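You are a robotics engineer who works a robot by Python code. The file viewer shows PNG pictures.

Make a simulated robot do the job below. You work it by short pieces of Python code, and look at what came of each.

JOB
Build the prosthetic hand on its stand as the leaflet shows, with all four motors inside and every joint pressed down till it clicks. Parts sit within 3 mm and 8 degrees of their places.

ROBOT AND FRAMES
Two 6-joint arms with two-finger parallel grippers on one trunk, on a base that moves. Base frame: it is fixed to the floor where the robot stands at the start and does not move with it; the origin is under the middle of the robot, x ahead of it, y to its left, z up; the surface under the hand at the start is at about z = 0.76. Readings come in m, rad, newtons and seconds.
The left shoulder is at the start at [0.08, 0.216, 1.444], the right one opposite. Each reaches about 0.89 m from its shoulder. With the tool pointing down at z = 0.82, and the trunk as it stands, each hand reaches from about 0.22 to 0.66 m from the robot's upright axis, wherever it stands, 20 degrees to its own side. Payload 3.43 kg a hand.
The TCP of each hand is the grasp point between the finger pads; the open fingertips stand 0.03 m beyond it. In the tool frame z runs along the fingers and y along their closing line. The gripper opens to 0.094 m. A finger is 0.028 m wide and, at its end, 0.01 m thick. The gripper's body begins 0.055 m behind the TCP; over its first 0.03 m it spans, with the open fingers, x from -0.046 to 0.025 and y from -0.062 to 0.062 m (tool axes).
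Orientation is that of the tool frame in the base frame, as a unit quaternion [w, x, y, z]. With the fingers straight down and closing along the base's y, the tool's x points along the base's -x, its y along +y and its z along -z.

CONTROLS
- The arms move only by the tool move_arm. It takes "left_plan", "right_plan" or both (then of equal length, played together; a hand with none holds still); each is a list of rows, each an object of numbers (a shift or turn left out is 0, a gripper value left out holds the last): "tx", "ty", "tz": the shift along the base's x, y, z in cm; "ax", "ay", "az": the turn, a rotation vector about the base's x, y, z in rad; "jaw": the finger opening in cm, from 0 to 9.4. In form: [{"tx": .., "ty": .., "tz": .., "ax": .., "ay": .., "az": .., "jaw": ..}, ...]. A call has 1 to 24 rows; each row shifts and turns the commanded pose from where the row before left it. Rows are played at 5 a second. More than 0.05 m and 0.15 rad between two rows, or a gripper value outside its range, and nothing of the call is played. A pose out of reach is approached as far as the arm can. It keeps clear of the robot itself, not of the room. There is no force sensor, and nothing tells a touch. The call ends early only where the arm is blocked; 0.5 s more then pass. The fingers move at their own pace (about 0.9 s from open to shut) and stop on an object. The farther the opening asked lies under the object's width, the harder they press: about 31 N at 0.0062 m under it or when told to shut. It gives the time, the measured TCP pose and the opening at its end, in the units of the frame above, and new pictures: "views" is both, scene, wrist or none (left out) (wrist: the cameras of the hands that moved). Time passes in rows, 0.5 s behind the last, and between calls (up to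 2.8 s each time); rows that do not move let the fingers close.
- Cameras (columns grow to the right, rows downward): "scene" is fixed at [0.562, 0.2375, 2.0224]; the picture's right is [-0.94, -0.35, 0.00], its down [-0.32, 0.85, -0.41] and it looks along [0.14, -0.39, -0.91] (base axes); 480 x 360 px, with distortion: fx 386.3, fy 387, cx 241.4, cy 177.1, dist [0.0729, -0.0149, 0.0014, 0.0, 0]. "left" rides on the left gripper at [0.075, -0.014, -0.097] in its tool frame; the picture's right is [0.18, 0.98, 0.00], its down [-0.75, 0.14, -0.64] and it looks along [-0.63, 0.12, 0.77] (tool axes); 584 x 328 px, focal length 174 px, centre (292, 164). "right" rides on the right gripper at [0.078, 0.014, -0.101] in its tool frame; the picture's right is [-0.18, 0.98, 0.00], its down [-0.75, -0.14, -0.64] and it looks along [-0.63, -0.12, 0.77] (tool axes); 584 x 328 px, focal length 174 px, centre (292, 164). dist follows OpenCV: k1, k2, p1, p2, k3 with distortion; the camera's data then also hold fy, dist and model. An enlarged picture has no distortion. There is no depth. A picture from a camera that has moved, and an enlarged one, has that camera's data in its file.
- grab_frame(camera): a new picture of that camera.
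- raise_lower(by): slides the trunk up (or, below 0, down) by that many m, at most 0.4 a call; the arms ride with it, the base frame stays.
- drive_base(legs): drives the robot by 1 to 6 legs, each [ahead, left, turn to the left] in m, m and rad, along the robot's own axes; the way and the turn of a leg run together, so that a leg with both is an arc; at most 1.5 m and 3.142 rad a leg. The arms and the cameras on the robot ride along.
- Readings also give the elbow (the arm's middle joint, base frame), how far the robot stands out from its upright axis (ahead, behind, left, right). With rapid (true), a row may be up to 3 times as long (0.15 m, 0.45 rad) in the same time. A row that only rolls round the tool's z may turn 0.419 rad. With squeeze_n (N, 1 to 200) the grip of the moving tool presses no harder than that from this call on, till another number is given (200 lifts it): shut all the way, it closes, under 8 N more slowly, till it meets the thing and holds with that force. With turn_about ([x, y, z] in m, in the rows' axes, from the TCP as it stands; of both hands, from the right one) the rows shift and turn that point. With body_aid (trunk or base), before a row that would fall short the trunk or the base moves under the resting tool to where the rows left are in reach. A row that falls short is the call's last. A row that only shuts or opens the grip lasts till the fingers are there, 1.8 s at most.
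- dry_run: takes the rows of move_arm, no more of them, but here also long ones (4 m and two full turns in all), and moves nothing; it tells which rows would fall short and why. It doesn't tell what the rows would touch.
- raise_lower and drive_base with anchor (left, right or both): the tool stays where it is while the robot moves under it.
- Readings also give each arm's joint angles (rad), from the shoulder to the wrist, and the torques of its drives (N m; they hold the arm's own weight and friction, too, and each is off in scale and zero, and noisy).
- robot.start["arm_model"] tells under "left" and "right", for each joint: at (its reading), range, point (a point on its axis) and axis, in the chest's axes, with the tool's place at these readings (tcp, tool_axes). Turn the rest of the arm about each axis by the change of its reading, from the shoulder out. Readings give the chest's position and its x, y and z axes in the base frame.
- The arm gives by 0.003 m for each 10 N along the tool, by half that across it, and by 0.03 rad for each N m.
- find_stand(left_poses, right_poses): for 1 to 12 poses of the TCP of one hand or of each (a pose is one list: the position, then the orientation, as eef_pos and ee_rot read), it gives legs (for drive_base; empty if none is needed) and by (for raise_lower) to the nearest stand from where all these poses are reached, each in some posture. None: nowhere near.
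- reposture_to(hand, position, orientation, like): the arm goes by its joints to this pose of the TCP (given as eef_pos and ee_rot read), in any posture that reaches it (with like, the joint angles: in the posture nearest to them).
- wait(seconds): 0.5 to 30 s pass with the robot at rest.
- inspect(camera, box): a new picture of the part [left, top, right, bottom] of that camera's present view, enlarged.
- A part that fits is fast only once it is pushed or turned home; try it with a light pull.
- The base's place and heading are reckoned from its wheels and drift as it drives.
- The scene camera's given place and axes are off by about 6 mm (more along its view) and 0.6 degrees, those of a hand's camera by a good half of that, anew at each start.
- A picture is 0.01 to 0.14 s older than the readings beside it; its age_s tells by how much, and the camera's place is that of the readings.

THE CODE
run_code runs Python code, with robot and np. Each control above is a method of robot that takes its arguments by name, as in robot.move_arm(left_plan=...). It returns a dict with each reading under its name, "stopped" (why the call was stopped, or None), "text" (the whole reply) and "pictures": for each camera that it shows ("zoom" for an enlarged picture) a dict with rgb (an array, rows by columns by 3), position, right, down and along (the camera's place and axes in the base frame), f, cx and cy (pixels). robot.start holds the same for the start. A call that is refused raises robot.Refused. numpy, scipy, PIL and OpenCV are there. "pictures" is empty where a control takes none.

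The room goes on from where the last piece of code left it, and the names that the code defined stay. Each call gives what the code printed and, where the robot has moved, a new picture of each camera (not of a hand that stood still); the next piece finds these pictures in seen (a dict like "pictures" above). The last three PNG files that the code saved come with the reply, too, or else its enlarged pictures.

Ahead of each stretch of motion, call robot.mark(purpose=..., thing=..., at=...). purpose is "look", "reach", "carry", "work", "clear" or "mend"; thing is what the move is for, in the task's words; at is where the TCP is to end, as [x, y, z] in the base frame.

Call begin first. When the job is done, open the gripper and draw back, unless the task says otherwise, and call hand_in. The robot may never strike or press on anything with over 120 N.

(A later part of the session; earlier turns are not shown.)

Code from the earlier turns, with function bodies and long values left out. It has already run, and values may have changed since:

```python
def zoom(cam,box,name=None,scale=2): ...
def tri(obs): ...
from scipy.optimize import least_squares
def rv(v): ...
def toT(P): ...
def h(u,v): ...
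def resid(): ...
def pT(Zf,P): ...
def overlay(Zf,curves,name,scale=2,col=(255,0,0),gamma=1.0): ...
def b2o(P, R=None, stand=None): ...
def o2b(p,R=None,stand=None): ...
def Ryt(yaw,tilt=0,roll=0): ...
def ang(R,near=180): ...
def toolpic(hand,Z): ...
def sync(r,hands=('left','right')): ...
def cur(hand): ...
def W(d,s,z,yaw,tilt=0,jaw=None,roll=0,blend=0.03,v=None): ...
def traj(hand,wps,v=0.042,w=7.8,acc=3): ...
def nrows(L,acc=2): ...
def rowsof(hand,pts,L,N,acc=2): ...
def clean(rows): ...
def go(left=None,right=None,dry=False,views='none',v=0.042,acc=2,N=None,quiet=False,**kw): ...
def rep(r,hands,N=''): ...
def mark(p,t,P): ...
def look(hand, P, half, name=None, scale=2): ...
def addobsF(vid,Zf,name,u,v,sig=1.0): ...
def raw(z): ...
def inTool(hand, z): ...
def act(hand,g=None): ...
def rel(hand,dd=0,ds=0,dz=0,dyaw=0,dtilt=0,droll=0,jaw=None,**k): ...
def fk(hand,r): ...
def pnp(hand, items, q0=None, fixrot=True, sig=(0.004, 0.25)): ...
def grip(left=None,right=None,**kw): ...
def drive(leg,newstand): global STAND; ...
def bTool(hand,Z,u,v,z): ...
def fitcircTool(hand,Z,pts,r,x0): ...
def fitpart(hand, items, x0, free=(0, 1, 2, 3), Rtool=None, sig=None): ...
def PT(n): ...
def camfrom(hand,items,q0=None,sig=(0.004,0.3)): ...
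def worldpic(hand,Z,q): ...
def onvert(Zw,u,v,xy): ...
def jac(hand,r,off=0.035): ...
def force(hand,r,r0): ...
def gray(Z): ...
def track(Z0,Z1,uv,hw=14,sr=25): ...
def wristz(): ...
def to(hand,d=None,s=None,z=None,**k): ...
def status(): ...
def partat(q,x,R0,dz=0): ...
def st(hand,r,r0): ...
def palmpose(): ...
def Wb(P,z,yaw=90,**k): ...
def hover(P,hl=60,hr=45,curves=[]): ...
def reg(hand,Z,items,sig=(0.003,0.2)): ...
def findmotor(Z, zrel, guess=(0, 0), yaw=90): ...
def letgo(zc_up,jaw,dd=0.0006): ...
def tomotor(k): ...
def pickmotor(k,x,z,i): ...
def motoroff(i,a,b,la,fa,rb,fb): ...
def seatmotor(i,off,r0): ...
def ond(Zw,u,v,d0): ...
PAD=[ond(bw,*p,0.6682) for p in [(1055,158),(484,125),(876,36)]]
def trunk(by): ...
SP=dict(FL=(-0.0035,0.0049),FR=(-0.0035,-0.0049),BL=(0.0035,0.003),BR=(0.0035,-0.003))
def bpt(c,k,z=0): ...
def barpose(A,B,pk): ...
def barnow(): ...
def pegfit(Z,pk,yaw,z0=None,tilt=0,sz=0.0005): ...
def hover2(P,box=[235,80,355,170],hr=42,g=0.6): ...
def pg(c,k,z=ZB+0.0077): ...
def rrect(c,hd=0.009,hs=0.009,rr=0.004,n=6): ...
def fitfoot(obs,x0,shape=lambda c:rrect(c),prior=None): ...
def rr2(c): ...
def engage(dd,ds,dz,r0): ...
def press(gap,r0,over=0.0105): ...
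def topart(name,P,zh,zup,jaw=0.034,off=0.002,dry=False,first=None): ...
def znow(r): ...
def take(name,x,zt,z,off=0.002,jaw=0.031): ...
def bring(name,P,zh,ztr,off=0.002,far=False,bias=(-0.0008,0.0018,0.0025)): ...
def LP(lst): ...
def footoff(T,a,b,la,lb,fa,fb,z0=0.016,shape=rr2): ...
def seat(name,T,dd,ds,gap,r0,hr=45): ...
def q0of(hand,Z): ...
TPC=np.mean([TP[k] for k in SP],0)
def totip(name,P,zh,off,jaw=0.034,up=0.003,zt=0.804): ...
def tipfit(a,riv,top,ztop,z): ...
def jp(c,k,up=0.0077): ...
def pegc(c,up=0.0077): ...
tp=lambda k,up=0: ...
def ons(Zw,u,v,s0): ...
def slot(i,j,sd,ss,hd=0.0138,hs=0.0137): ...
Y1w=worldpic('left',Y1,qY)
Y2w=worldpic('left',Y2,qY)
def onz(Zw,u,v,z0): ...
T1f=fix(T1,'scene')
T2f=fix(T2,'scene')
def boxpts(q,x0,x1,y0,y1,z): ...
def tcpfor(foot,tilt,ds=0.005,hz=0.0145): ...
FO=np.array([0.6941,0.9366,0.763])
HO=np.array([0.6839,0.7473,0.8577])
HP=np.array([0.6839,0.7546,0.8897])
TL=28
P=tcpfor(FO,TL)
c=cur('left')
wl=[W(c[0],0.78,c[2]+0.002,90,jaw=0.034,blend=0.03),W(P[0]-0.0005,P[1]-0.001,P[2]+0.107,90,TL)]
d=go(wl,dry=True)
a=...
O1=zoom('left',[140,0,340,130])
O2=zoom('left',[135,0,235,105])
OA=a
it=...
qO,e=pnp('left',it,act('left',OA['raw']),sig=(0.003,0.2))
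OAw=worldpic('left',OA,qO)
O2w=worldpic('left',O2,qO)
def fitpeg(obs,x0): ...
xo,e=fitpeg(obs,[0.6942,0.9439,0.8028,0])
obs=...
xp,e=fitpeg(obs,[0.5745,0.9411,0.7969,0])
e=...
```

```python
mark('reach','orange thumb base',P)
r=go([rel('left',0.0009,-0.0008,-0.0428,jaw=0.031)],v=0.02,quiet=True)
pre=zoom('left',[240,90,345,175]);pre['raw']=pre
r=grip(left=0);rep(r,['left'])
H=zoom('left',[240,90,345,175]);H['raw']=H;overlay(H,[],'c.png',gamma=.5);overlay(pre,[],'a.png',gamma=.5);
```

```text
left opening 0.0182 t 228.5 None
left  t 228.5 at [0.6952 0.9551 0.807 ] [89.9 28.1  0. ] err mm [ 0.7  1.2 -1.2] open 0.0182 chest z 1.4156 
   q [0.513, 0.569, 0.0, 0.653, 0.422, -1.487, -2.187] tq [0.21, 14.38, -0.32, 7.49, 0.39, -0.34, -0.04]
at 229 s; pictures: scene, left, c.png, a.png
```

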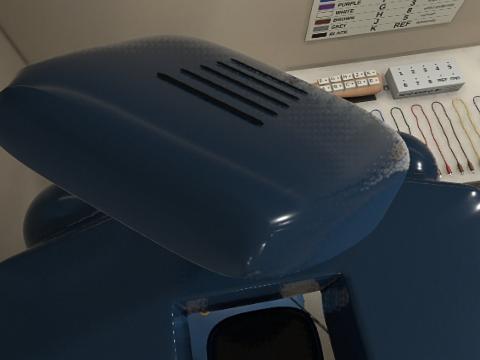

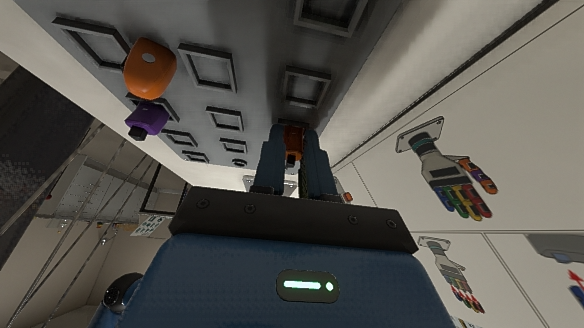

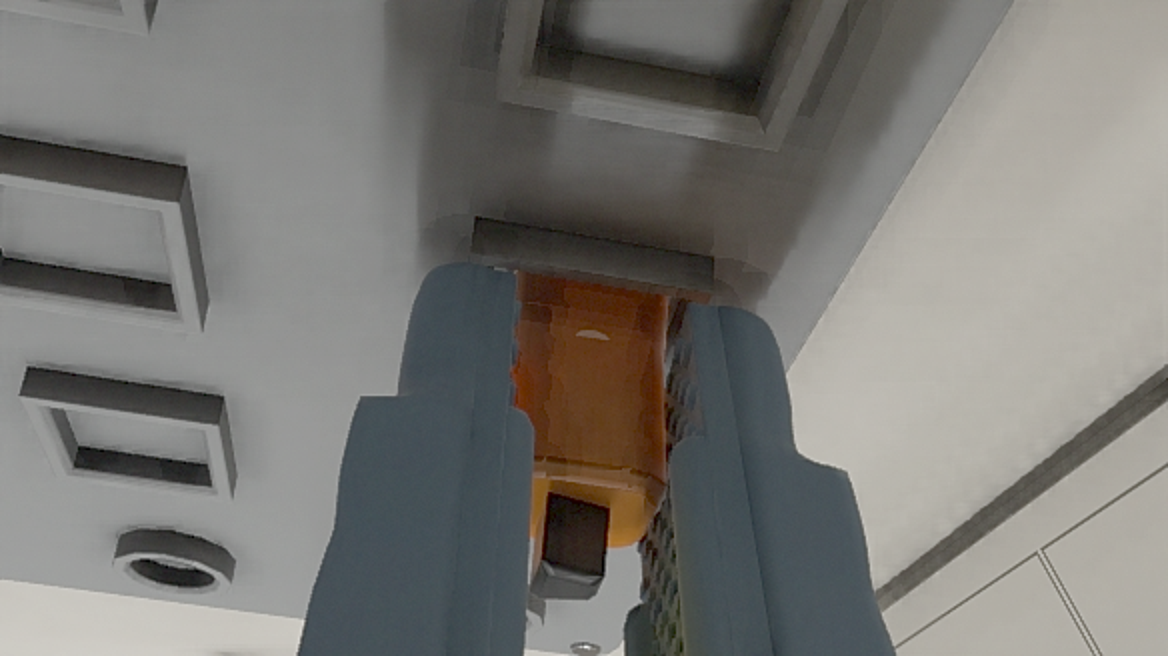

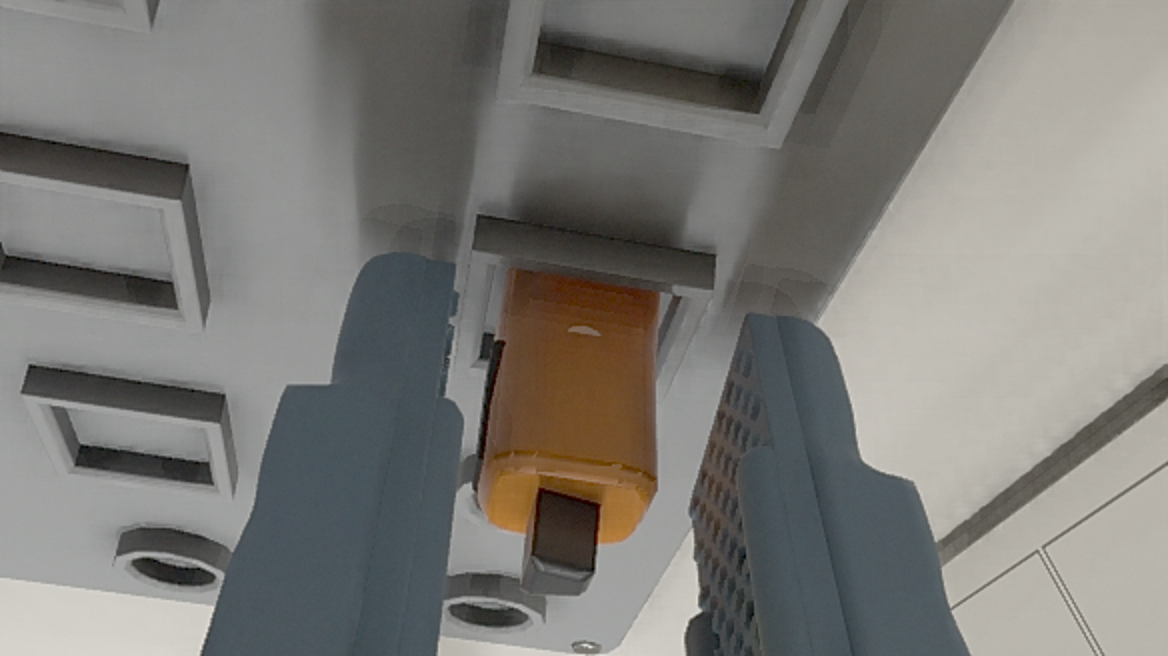

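```python
it=[(pre,slot(2,2,-1,1),473,250),(pre,slot(2,2,1,1),714,289),(pre,slot(2,3,-1,-1),497,99),(pre,slot(2,3,1,-1),779,149),(pre,slot(1,3,1,-1),149,30),(pre,slot(1,2,1,1),180,201),(pre,slot(1,2,1,-1),204,331),(pre,slot(1,1,-1,1),22,391),(pre,slot(1,1,1,1),219,424),(pre,slot(1,1,1,-1),231,497)]
qG,e=pnp('left',it,act('left',pre),sig=(0.003,0.2));print(qG,e,cur('left'))
FT=FO+[0.001,0,0]-qG[:3];print('foot-tcp',FT)
Q=HO-FT;print(Q)
def bringT(name,Q,tl,bias,hz=0.013,yaw=90,lift=0.86,smid=0.83):
    mark('carry',name,Q+[0,0,hz]);Qc=Q+bias
    wl=[to('left',z=lift,blend=0.03),W(Qc[0]-0.004,smid,Qc[2]+hz+0.016,yaw,tl,blend=0.03),W(Qc[0],Qc[1],Qc[2]+hz+0.016,yaw,tl,blend=0.006),W(Qc[0],Qc[1],Qc[2]+hz,yaw,tl)]
    d=go(wl+[W(Qc[0],Qc[1],Qc[2]-0.012,yaw,tl)],dry=True)
    if 'every row' not in d['text']: return
    return go(wl,v=0.036)
assert abs(FT[1]+0.019)<0.004 and abs(FT[2]+0.041)<0.004
r=bringT('orange thumb base',Q,TL,np.array([0.0008,-0.0006,0.0028]))
a=zoom('left',[240,75,345,160]);a['raw']=a;overlay(a,[],'a.png',gamma=.55)
b=look('right',TPC+[0,0.0,0.01],40);overlay(b,[],'b.png',gamma=.6)
```

```text
[ 0.6947  0.9564  0.8043 90.1977 28.3661  0.0054] 1.4 [ 0.6945  0.9539  0.8082 90.     28.     -0.      0.    ]
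foot-tcp [ 0.0004 -0.0198 -0.0413]
[0.6835 0.7671 0.899 ]
9 rows; every row is in reach
left 10 t 230.9 at [0.6834 0.7659 0.9113] [89.9 28.  -0.1] err mm [-0.9 -0.6 -3.5] open 0.0182 chest z 1.4156 
   q [0.145, 0.227, 0.0, 1.525, 0.496, -1.801, -1.621] tq [0.51, 10.87, 0.57, 9.91, 0.37, 0.07, -0.02]
at 231 s; pictures: scene, left, a.png, b.png
```

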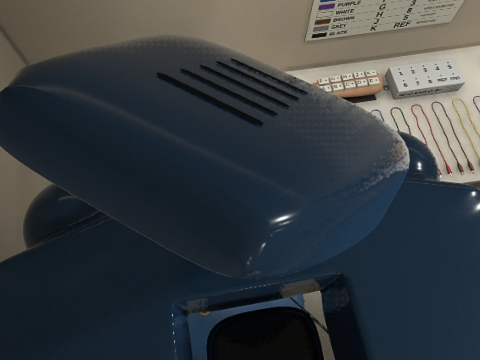

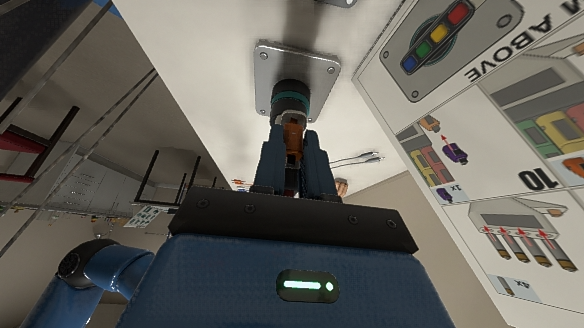

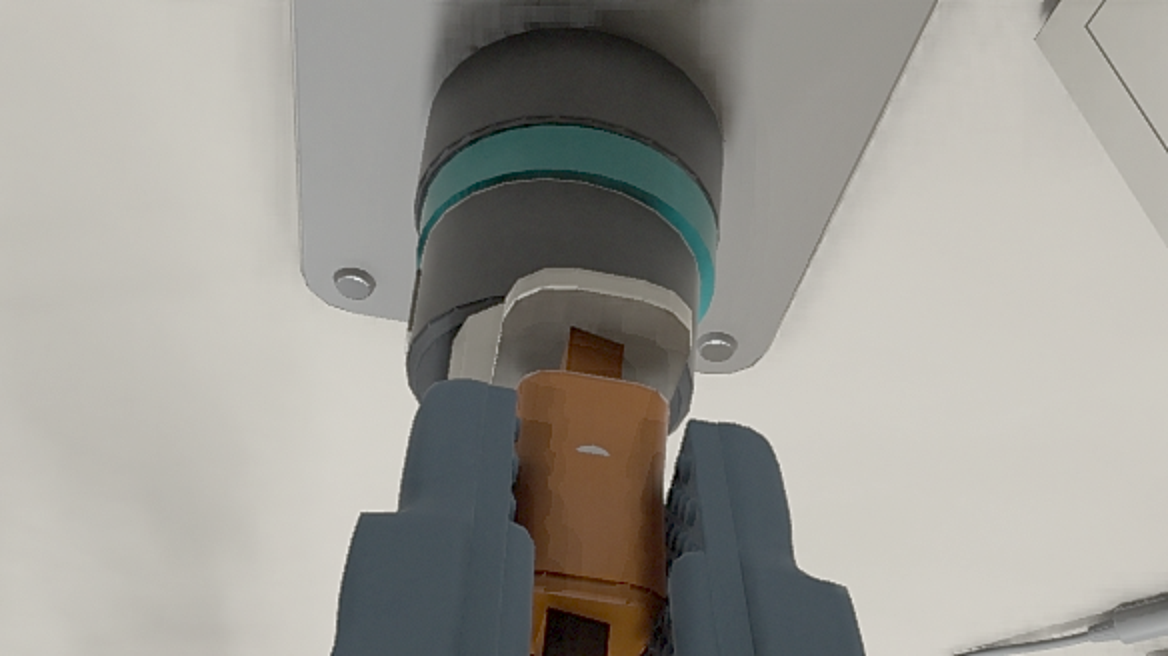

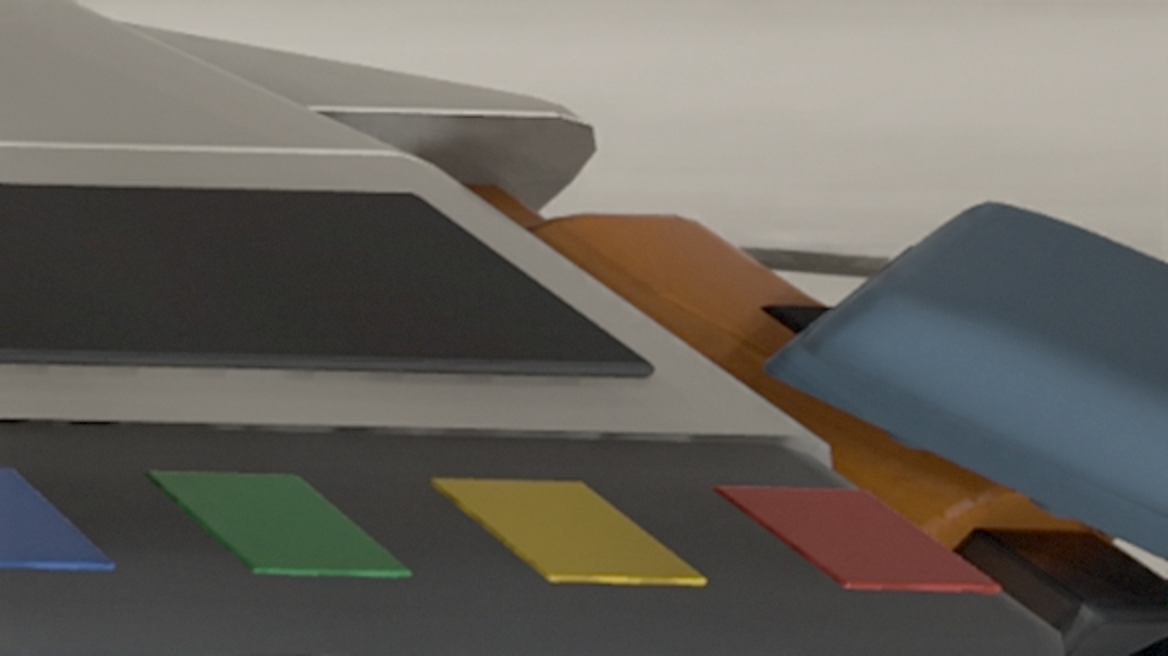

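```python
print(PAD,TPC)
a1=zoom('left',[265,100,325,140]);a1['raw']=a1;overlay(a1,[],'a.png',gamma=.5)
a2=zoom('left',[240,30,350,130]);a2['raw']=a2;overlay(a2,[],'c.png',gamma=.7)
b2=zoom('right',[370,90,520,200]);b2['raw']=b2;overlay(b2,[],'b.png',gamma=.6);
```

```text
[array([0.6682, 0.7185, 0.8954]), array([0.6682, 0.6529, 0.8959]), array([0.6682, 0.7199, 0.8737])] [0.6839 0.7473 0.8657]
at 231 s; pictures: a.png, c.png, b.png
```

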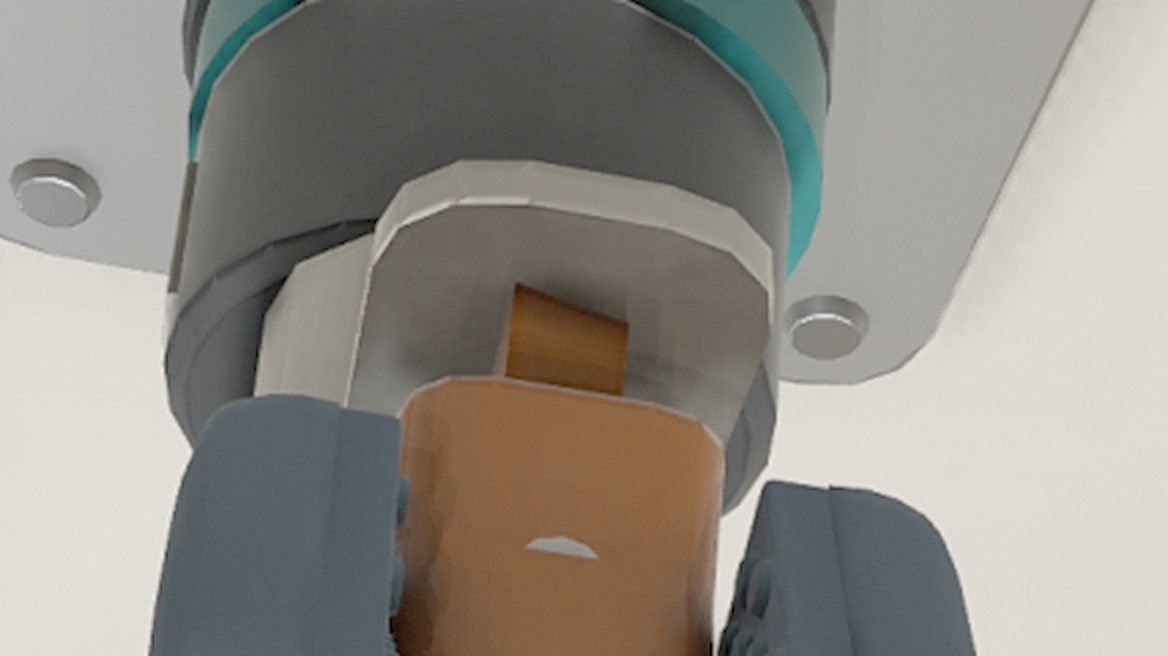

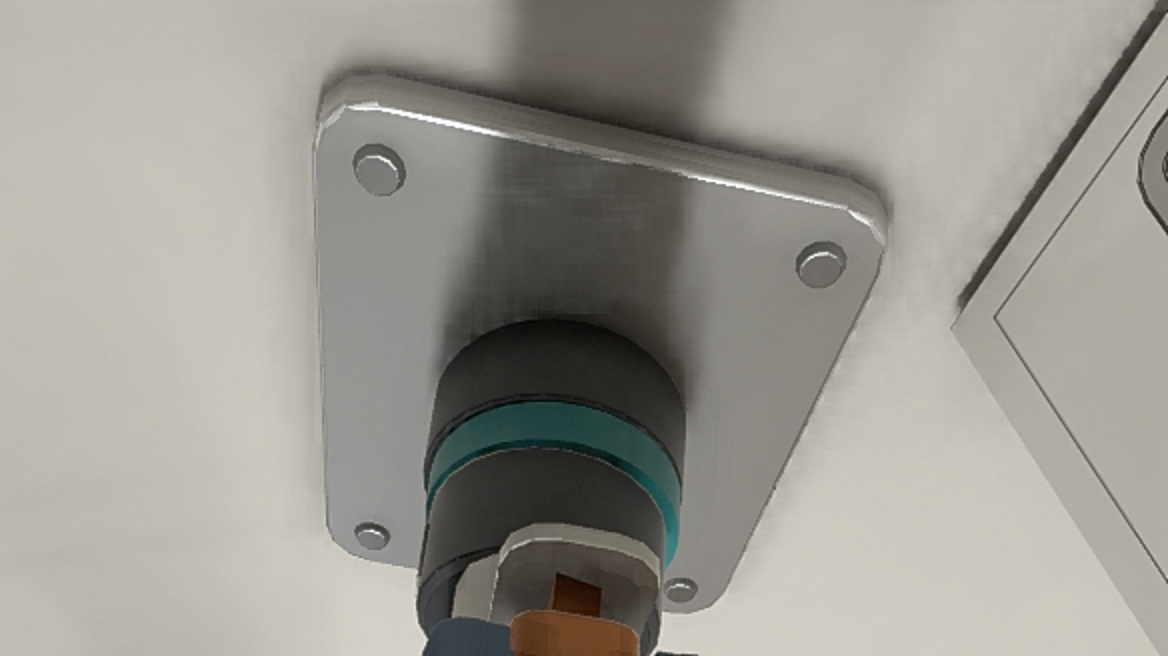

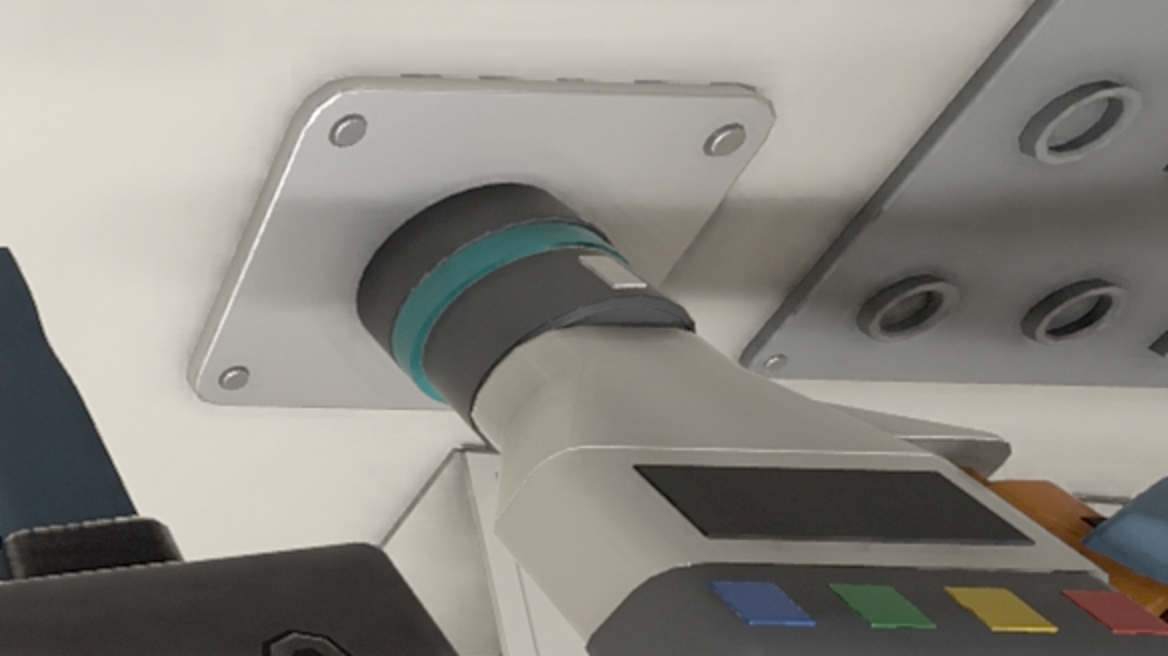

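```python
hp=lambda k,T=HO,up=0: T+[*SP[k],up]
def two(T,la,lb,a,b,fa,fb,z0):
    ql,e1=pnp('left',la,act('left',a['raw']),sig=(0.003,0.2));qr,e2=pnp('right',lb,act('right',b['raw']),sig=(0.003,0.2))
    aw=worldpic('left',a,ql);bw=worldpic('right',b,qr)
    f,e=fitfoot([(bw,0,fb),(aw,0,fa)],T+[0,0,z0],rr2);print('tool',ql,e1,e2,'\noff',np.round((f-T)*1000,1),e,'foot-tcp',np.round((f-ql[:3])*1000,1))
    return f-T,aw,bw,ql
la=[(a1,hp('FL'),518,282),(a1,hp('BL'),629,323),(a1,PT('sFR'),55,200),(a1,PT('sBR'),826,334),(a2,PT('sFL'),380,175),(a2,PT('sBL'),822,269)]
lb=[(b,hp('FL'),495,186)]*2+[(b2,PT('sFR'),349,132),(b2,PT('sFL'),727,141),(b2,PT('sBR'),235,379)]
off,aw,bw,ql=two(HO,la,lb,a1,b,[(490,377),(620,398),(450,377),(415,391),(665,407),(705,426)],[(590,213),(660,214),(550,220),(690,220)],0.013)
overlay(aw,[rr2(HO+off),rr2(HO),hp('FL')[None],hp('BL')[None]],'a.png',gamma=.5);overlay(bw,[rr2(HO+off),rr2(HO),hp('FL')[None],PAD[0][None],PAD[2][None]],'b.png',gamma=.6);
```

```text
tool [ 0.6833  0.7686  0.911  90.0648 27.7907 -0.1249] 0.7 0.3 
off [-0.2  1.6 10.9] [0.3 0.5 0.7 0.4 0.  0.2 0.3 0.2 0.  0.3] foot-tcp [  0.4 -19.7 -42.4]
at 231 s; pictures: a.png, b.png
```

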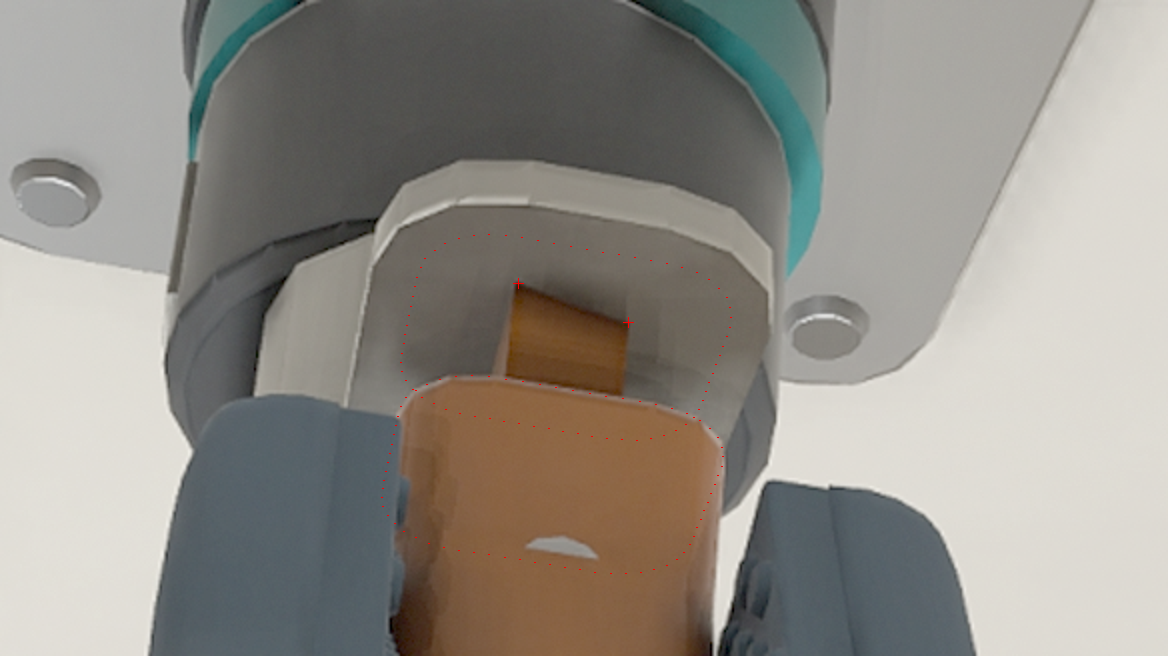

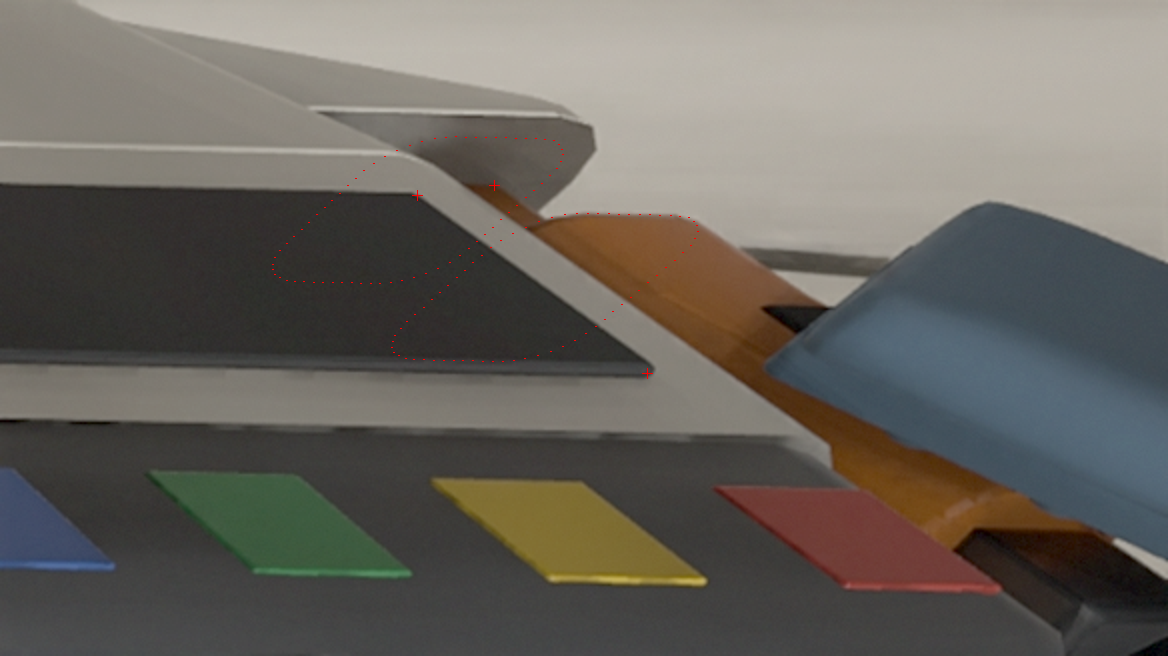

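```python
r0=r;mark('carry','orange thumb base',Q)
B0=b;B20=b2;A20=a2
r=go([rel('left',0.0001,-0.0012,-0.0015,blend=0.001),rel('left',0.0001,-0.0012,-0.0068)],v=0.006,acc=1,quiet=True);F=st('left',r,r0)
a1=zoom('left',[265,100,325,140]);a1['raw']=a1;overlay(a1,[],'a.png',gamma=.5)
b=look('right',TPC+[0,0.0,0.01],40);overlay(b,[],'b.png',gamma=.6);
```

```text
cmd [0.6844 0.7653 0.908 ] read [0.6824 0.7644 0.9053] F [-0.2  1.2  1.1] open 0.0182 [-0.22, 10.96, 0.22, 9.38, 0.47, 0.08, 0.01]
at 232 s; pictures: scene, left, a.png, b.png
```

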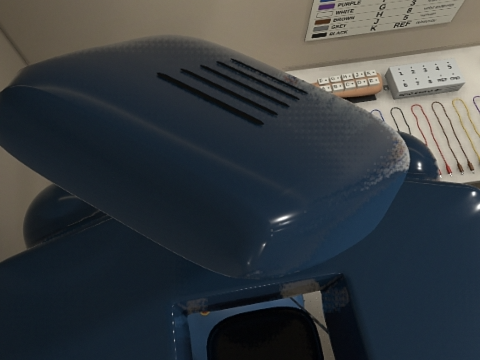

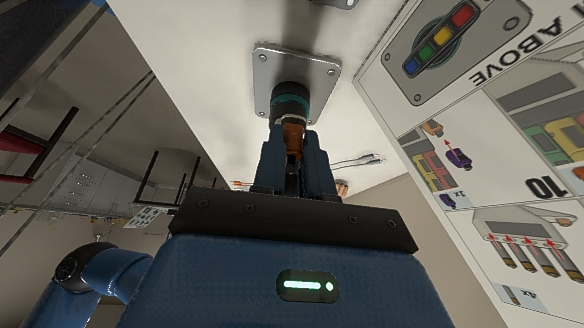

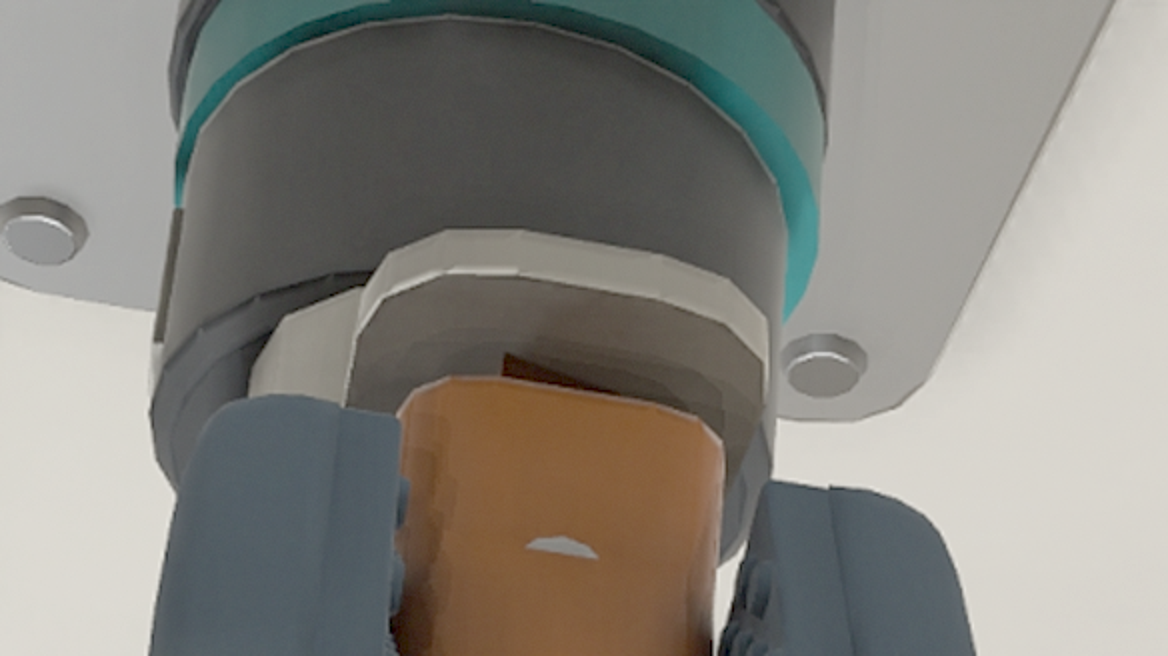

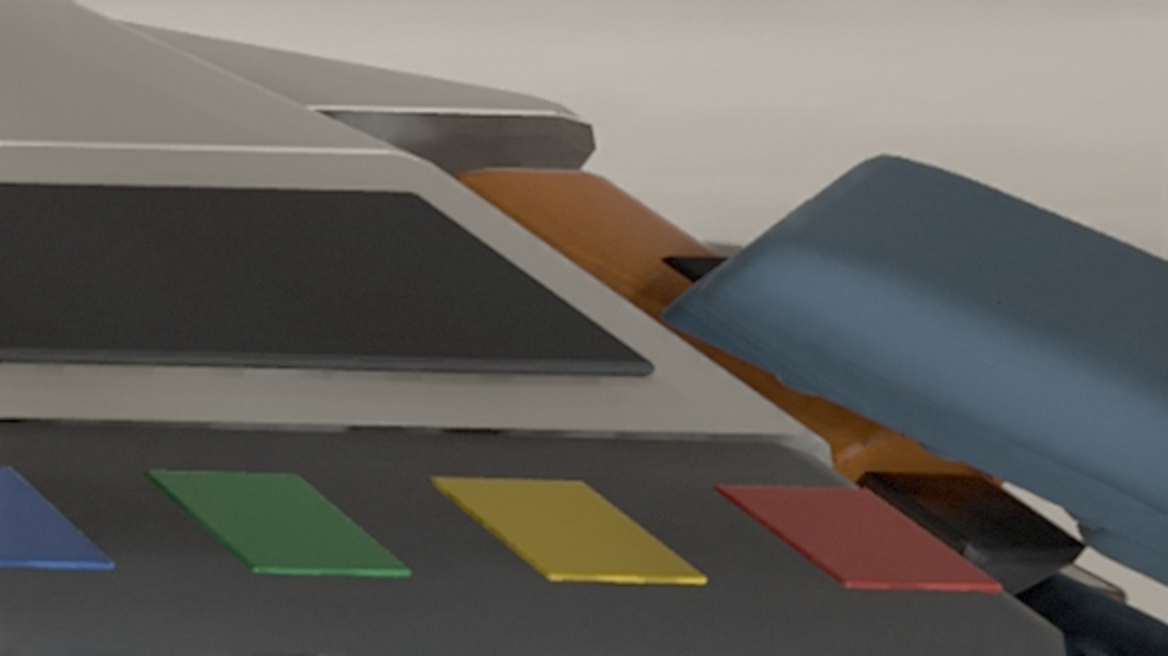

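```python
def rz(name=None,box=[370,90,560,290]):
    z=zoom('right',box);z['raw']=z
    if name: overlay(z,[],name,gamma=.6)
    return z
Wb0=rz()
mark('work','orange thumb base',Q)
r,F=press(0.004,r0,over=0.0085)
a1=zoom('left',[265,100,325,140]);a1['raw']=a1;overlay(a1,[],'a.png',gamma=.5)
b=look('right',TPC+[0,0.0,0.01],40);overlay(b,[],'b.png',gamma=.6);
Wb1=rz()
im=np.stack([np.asarray(Wb0['rgb']).mean(2),np.asarray(Wb1['rgb']).mean(2),np.asarray(Wb1['rgb']).mean(2)],2)
overlay(dict(Wb1,rgb=im),[],'c.png',gamma=.6);
```

```text
cmd [0.6834 0.7653 0.8955] read [0.6827 0.7636 0.9001] F [-2.6  2.7 23.6] open 0.0182 [0.54, 4.98, 0.0, 0.87, -1.44, 0.69, -0.07]
at 233 s; pictures: scene, left, a.png, b.png, c.png
```

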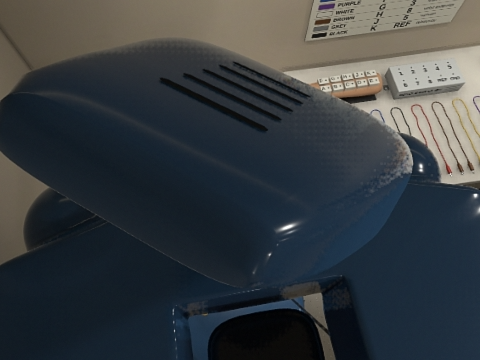

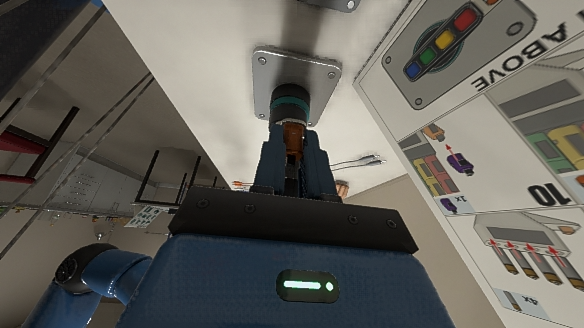

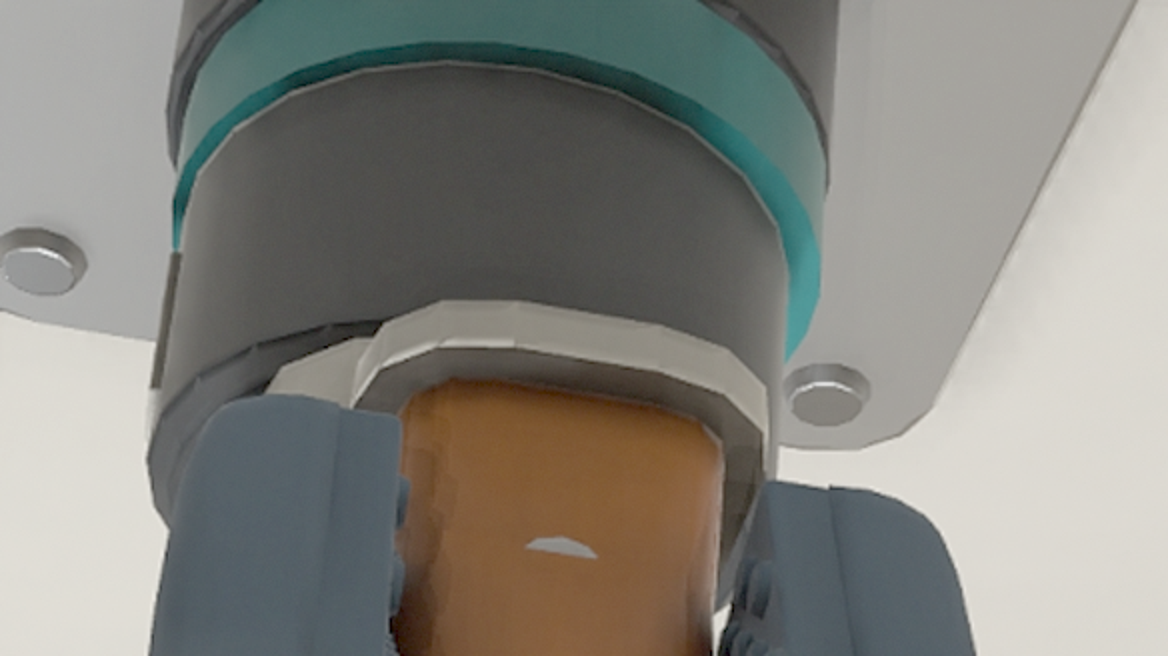

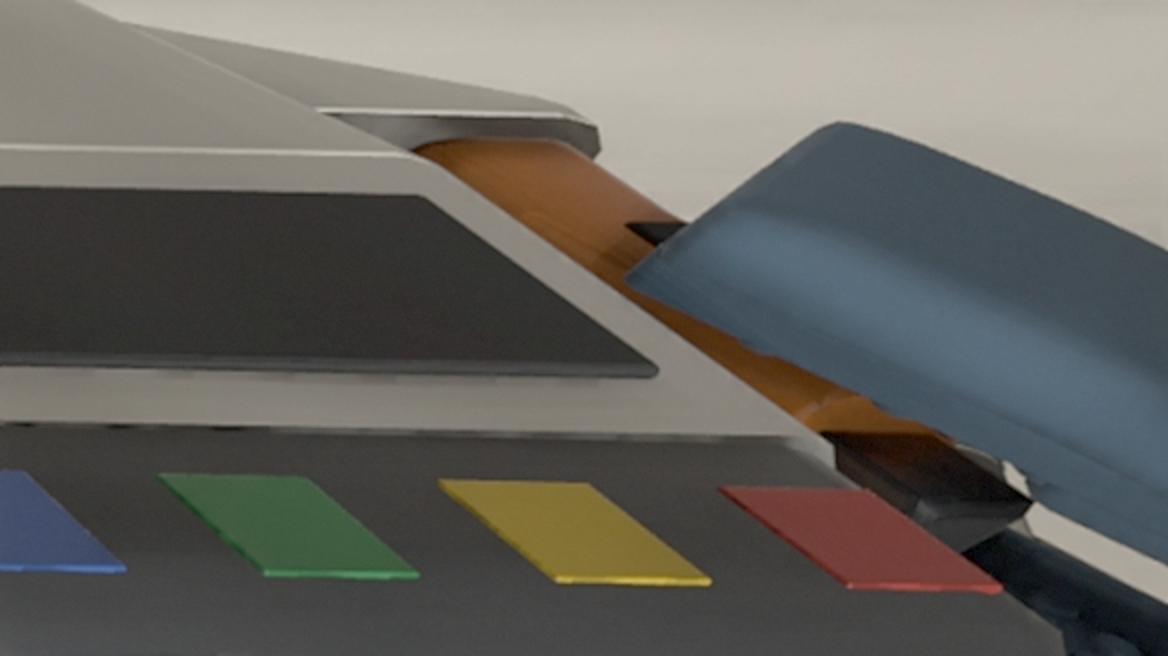

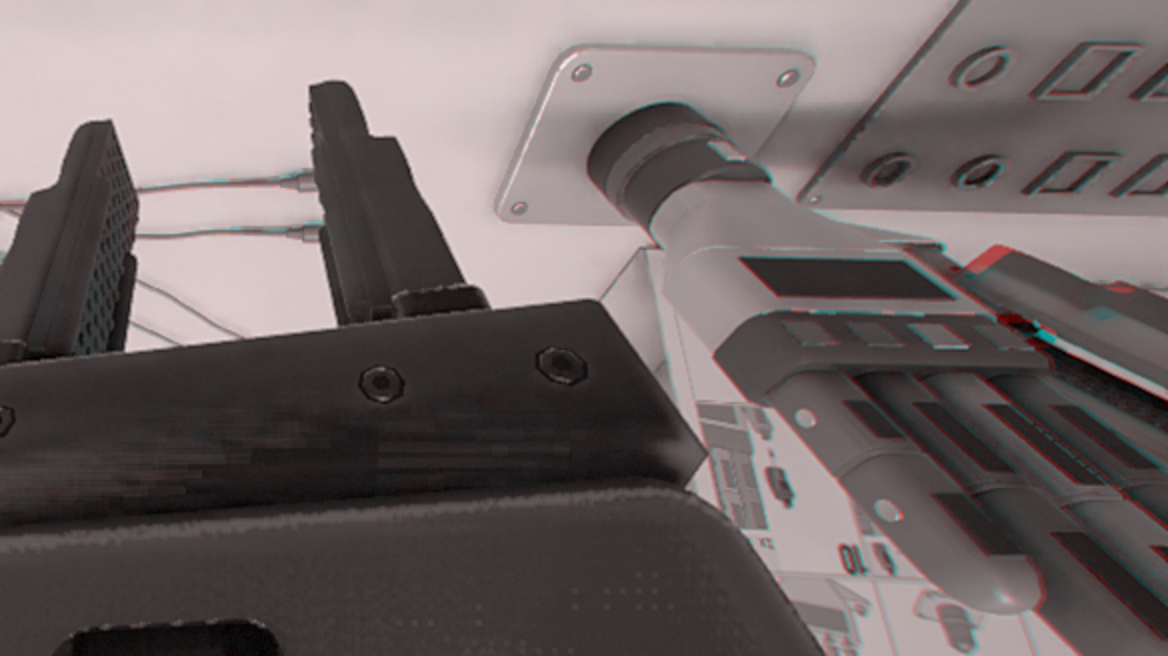

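```python
r=go([rel('left',0,0,-0.002)],v=0.006,acc=1,quiet=True);F=st('left',r,r0)
mark('clear','orange thumb base',Q)
letgo(0.0098,0.031,0.0007)
a1=zoom('left',[265,100,325,160]);a1['raw']=a1;overlay(a1,[],'a.png',gamma=.5)
b=look('right',TPC+[0,0.0,0.01],40);overlay(b,[],'b.png',gamma=.6);
```

```text
cmd [0.6834 0.7653 0.8935] read [0.6825 0.7635 0.9001] F [-2.   2.5 27. ] open 0.0182 [0.74, 3.55, 0.21, -0.57, -1.85, 0.54, -0.09]
left opening 0.0309 t 235.0 None
at 235 s; pictures: scene, left, a.png, b.png
```

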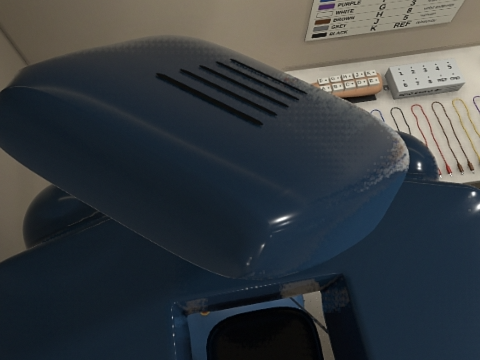

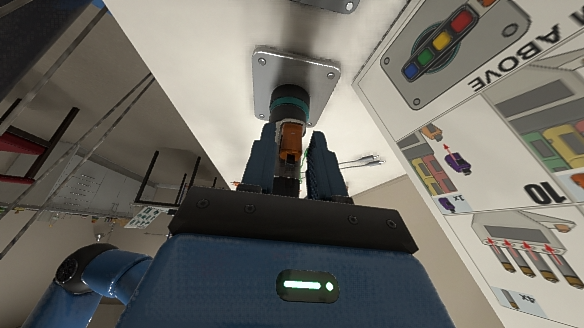

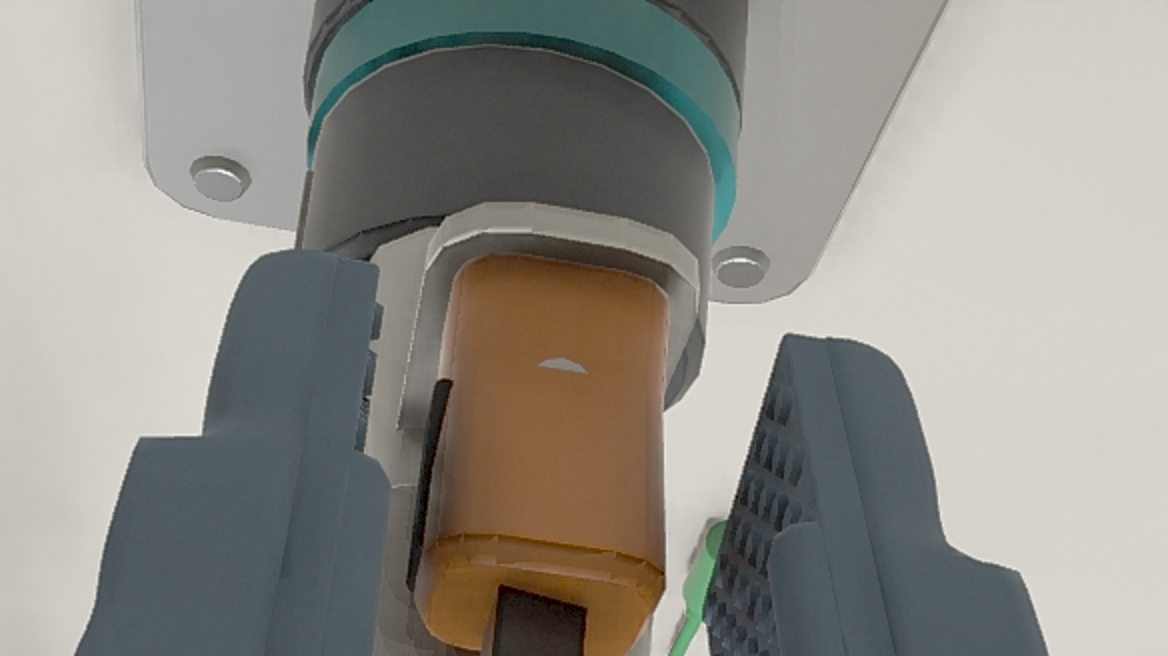

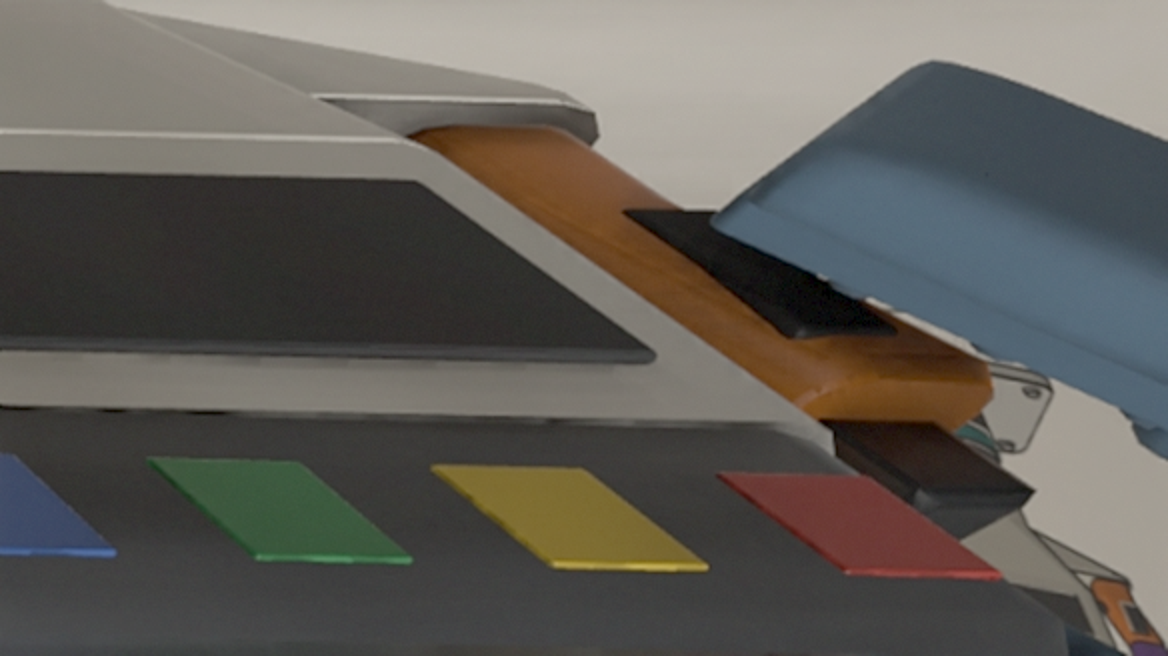

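```python
TL=22;FP=np.array([0.5743,0.9366,0.763]);P=tcpfor(FP,TL,0.003,0.012);print(P)
mark('reach','purple thumb part',P+[0,0,0.042])
c=cur('left')
wl=[W(c[0],c[1]+0.055,c[2]+0.005,90,27,jaw=0.034,blend=0.022),W(P[0]+0.001,P[1]-0.0025,P[2]+0.075,90,TL,blend=0.022),W(P[0]+0.001,P[1]-0.0025,P[2]+0.044,90,TL)]
d=go(wl+[W(*P,90,TL)],dry=True)
if 'every row' in d['text']:
    r=go(wl,v=0.036)
    a=look('left',FP+[0,0.005,0.015],50);overlay(a,[],'a.png',gamma=.55)
    a2=zoom('left',[260,10,460,150]);a2['raw']=a2;overlay(a2,[],'c.png',gamma=.55)
    b=look('right',HP+[0,0.0,0.0],40);overlay(b,[],'b.png',gamma=.6)
```

```text
[0.5743 0.9508 0.8028]
9 rows; every row is in reach
left 9 t 237.4 at [0.5743 0.9474 0.8452] [90.2 21.9 -0. ] err mm [-1.  -1.  -1.6] open 0.034 chest z 1.4165 
   q [0.607, 0.113, 0.0, 1.494, 0.319, -1.822, -2.138] tq [-0.55, 7.69, 0.2, 9.29, 0.25, -0.21, 0.04]
at 237 s; pictures: scene, left, a.png, c.png, b.png
```

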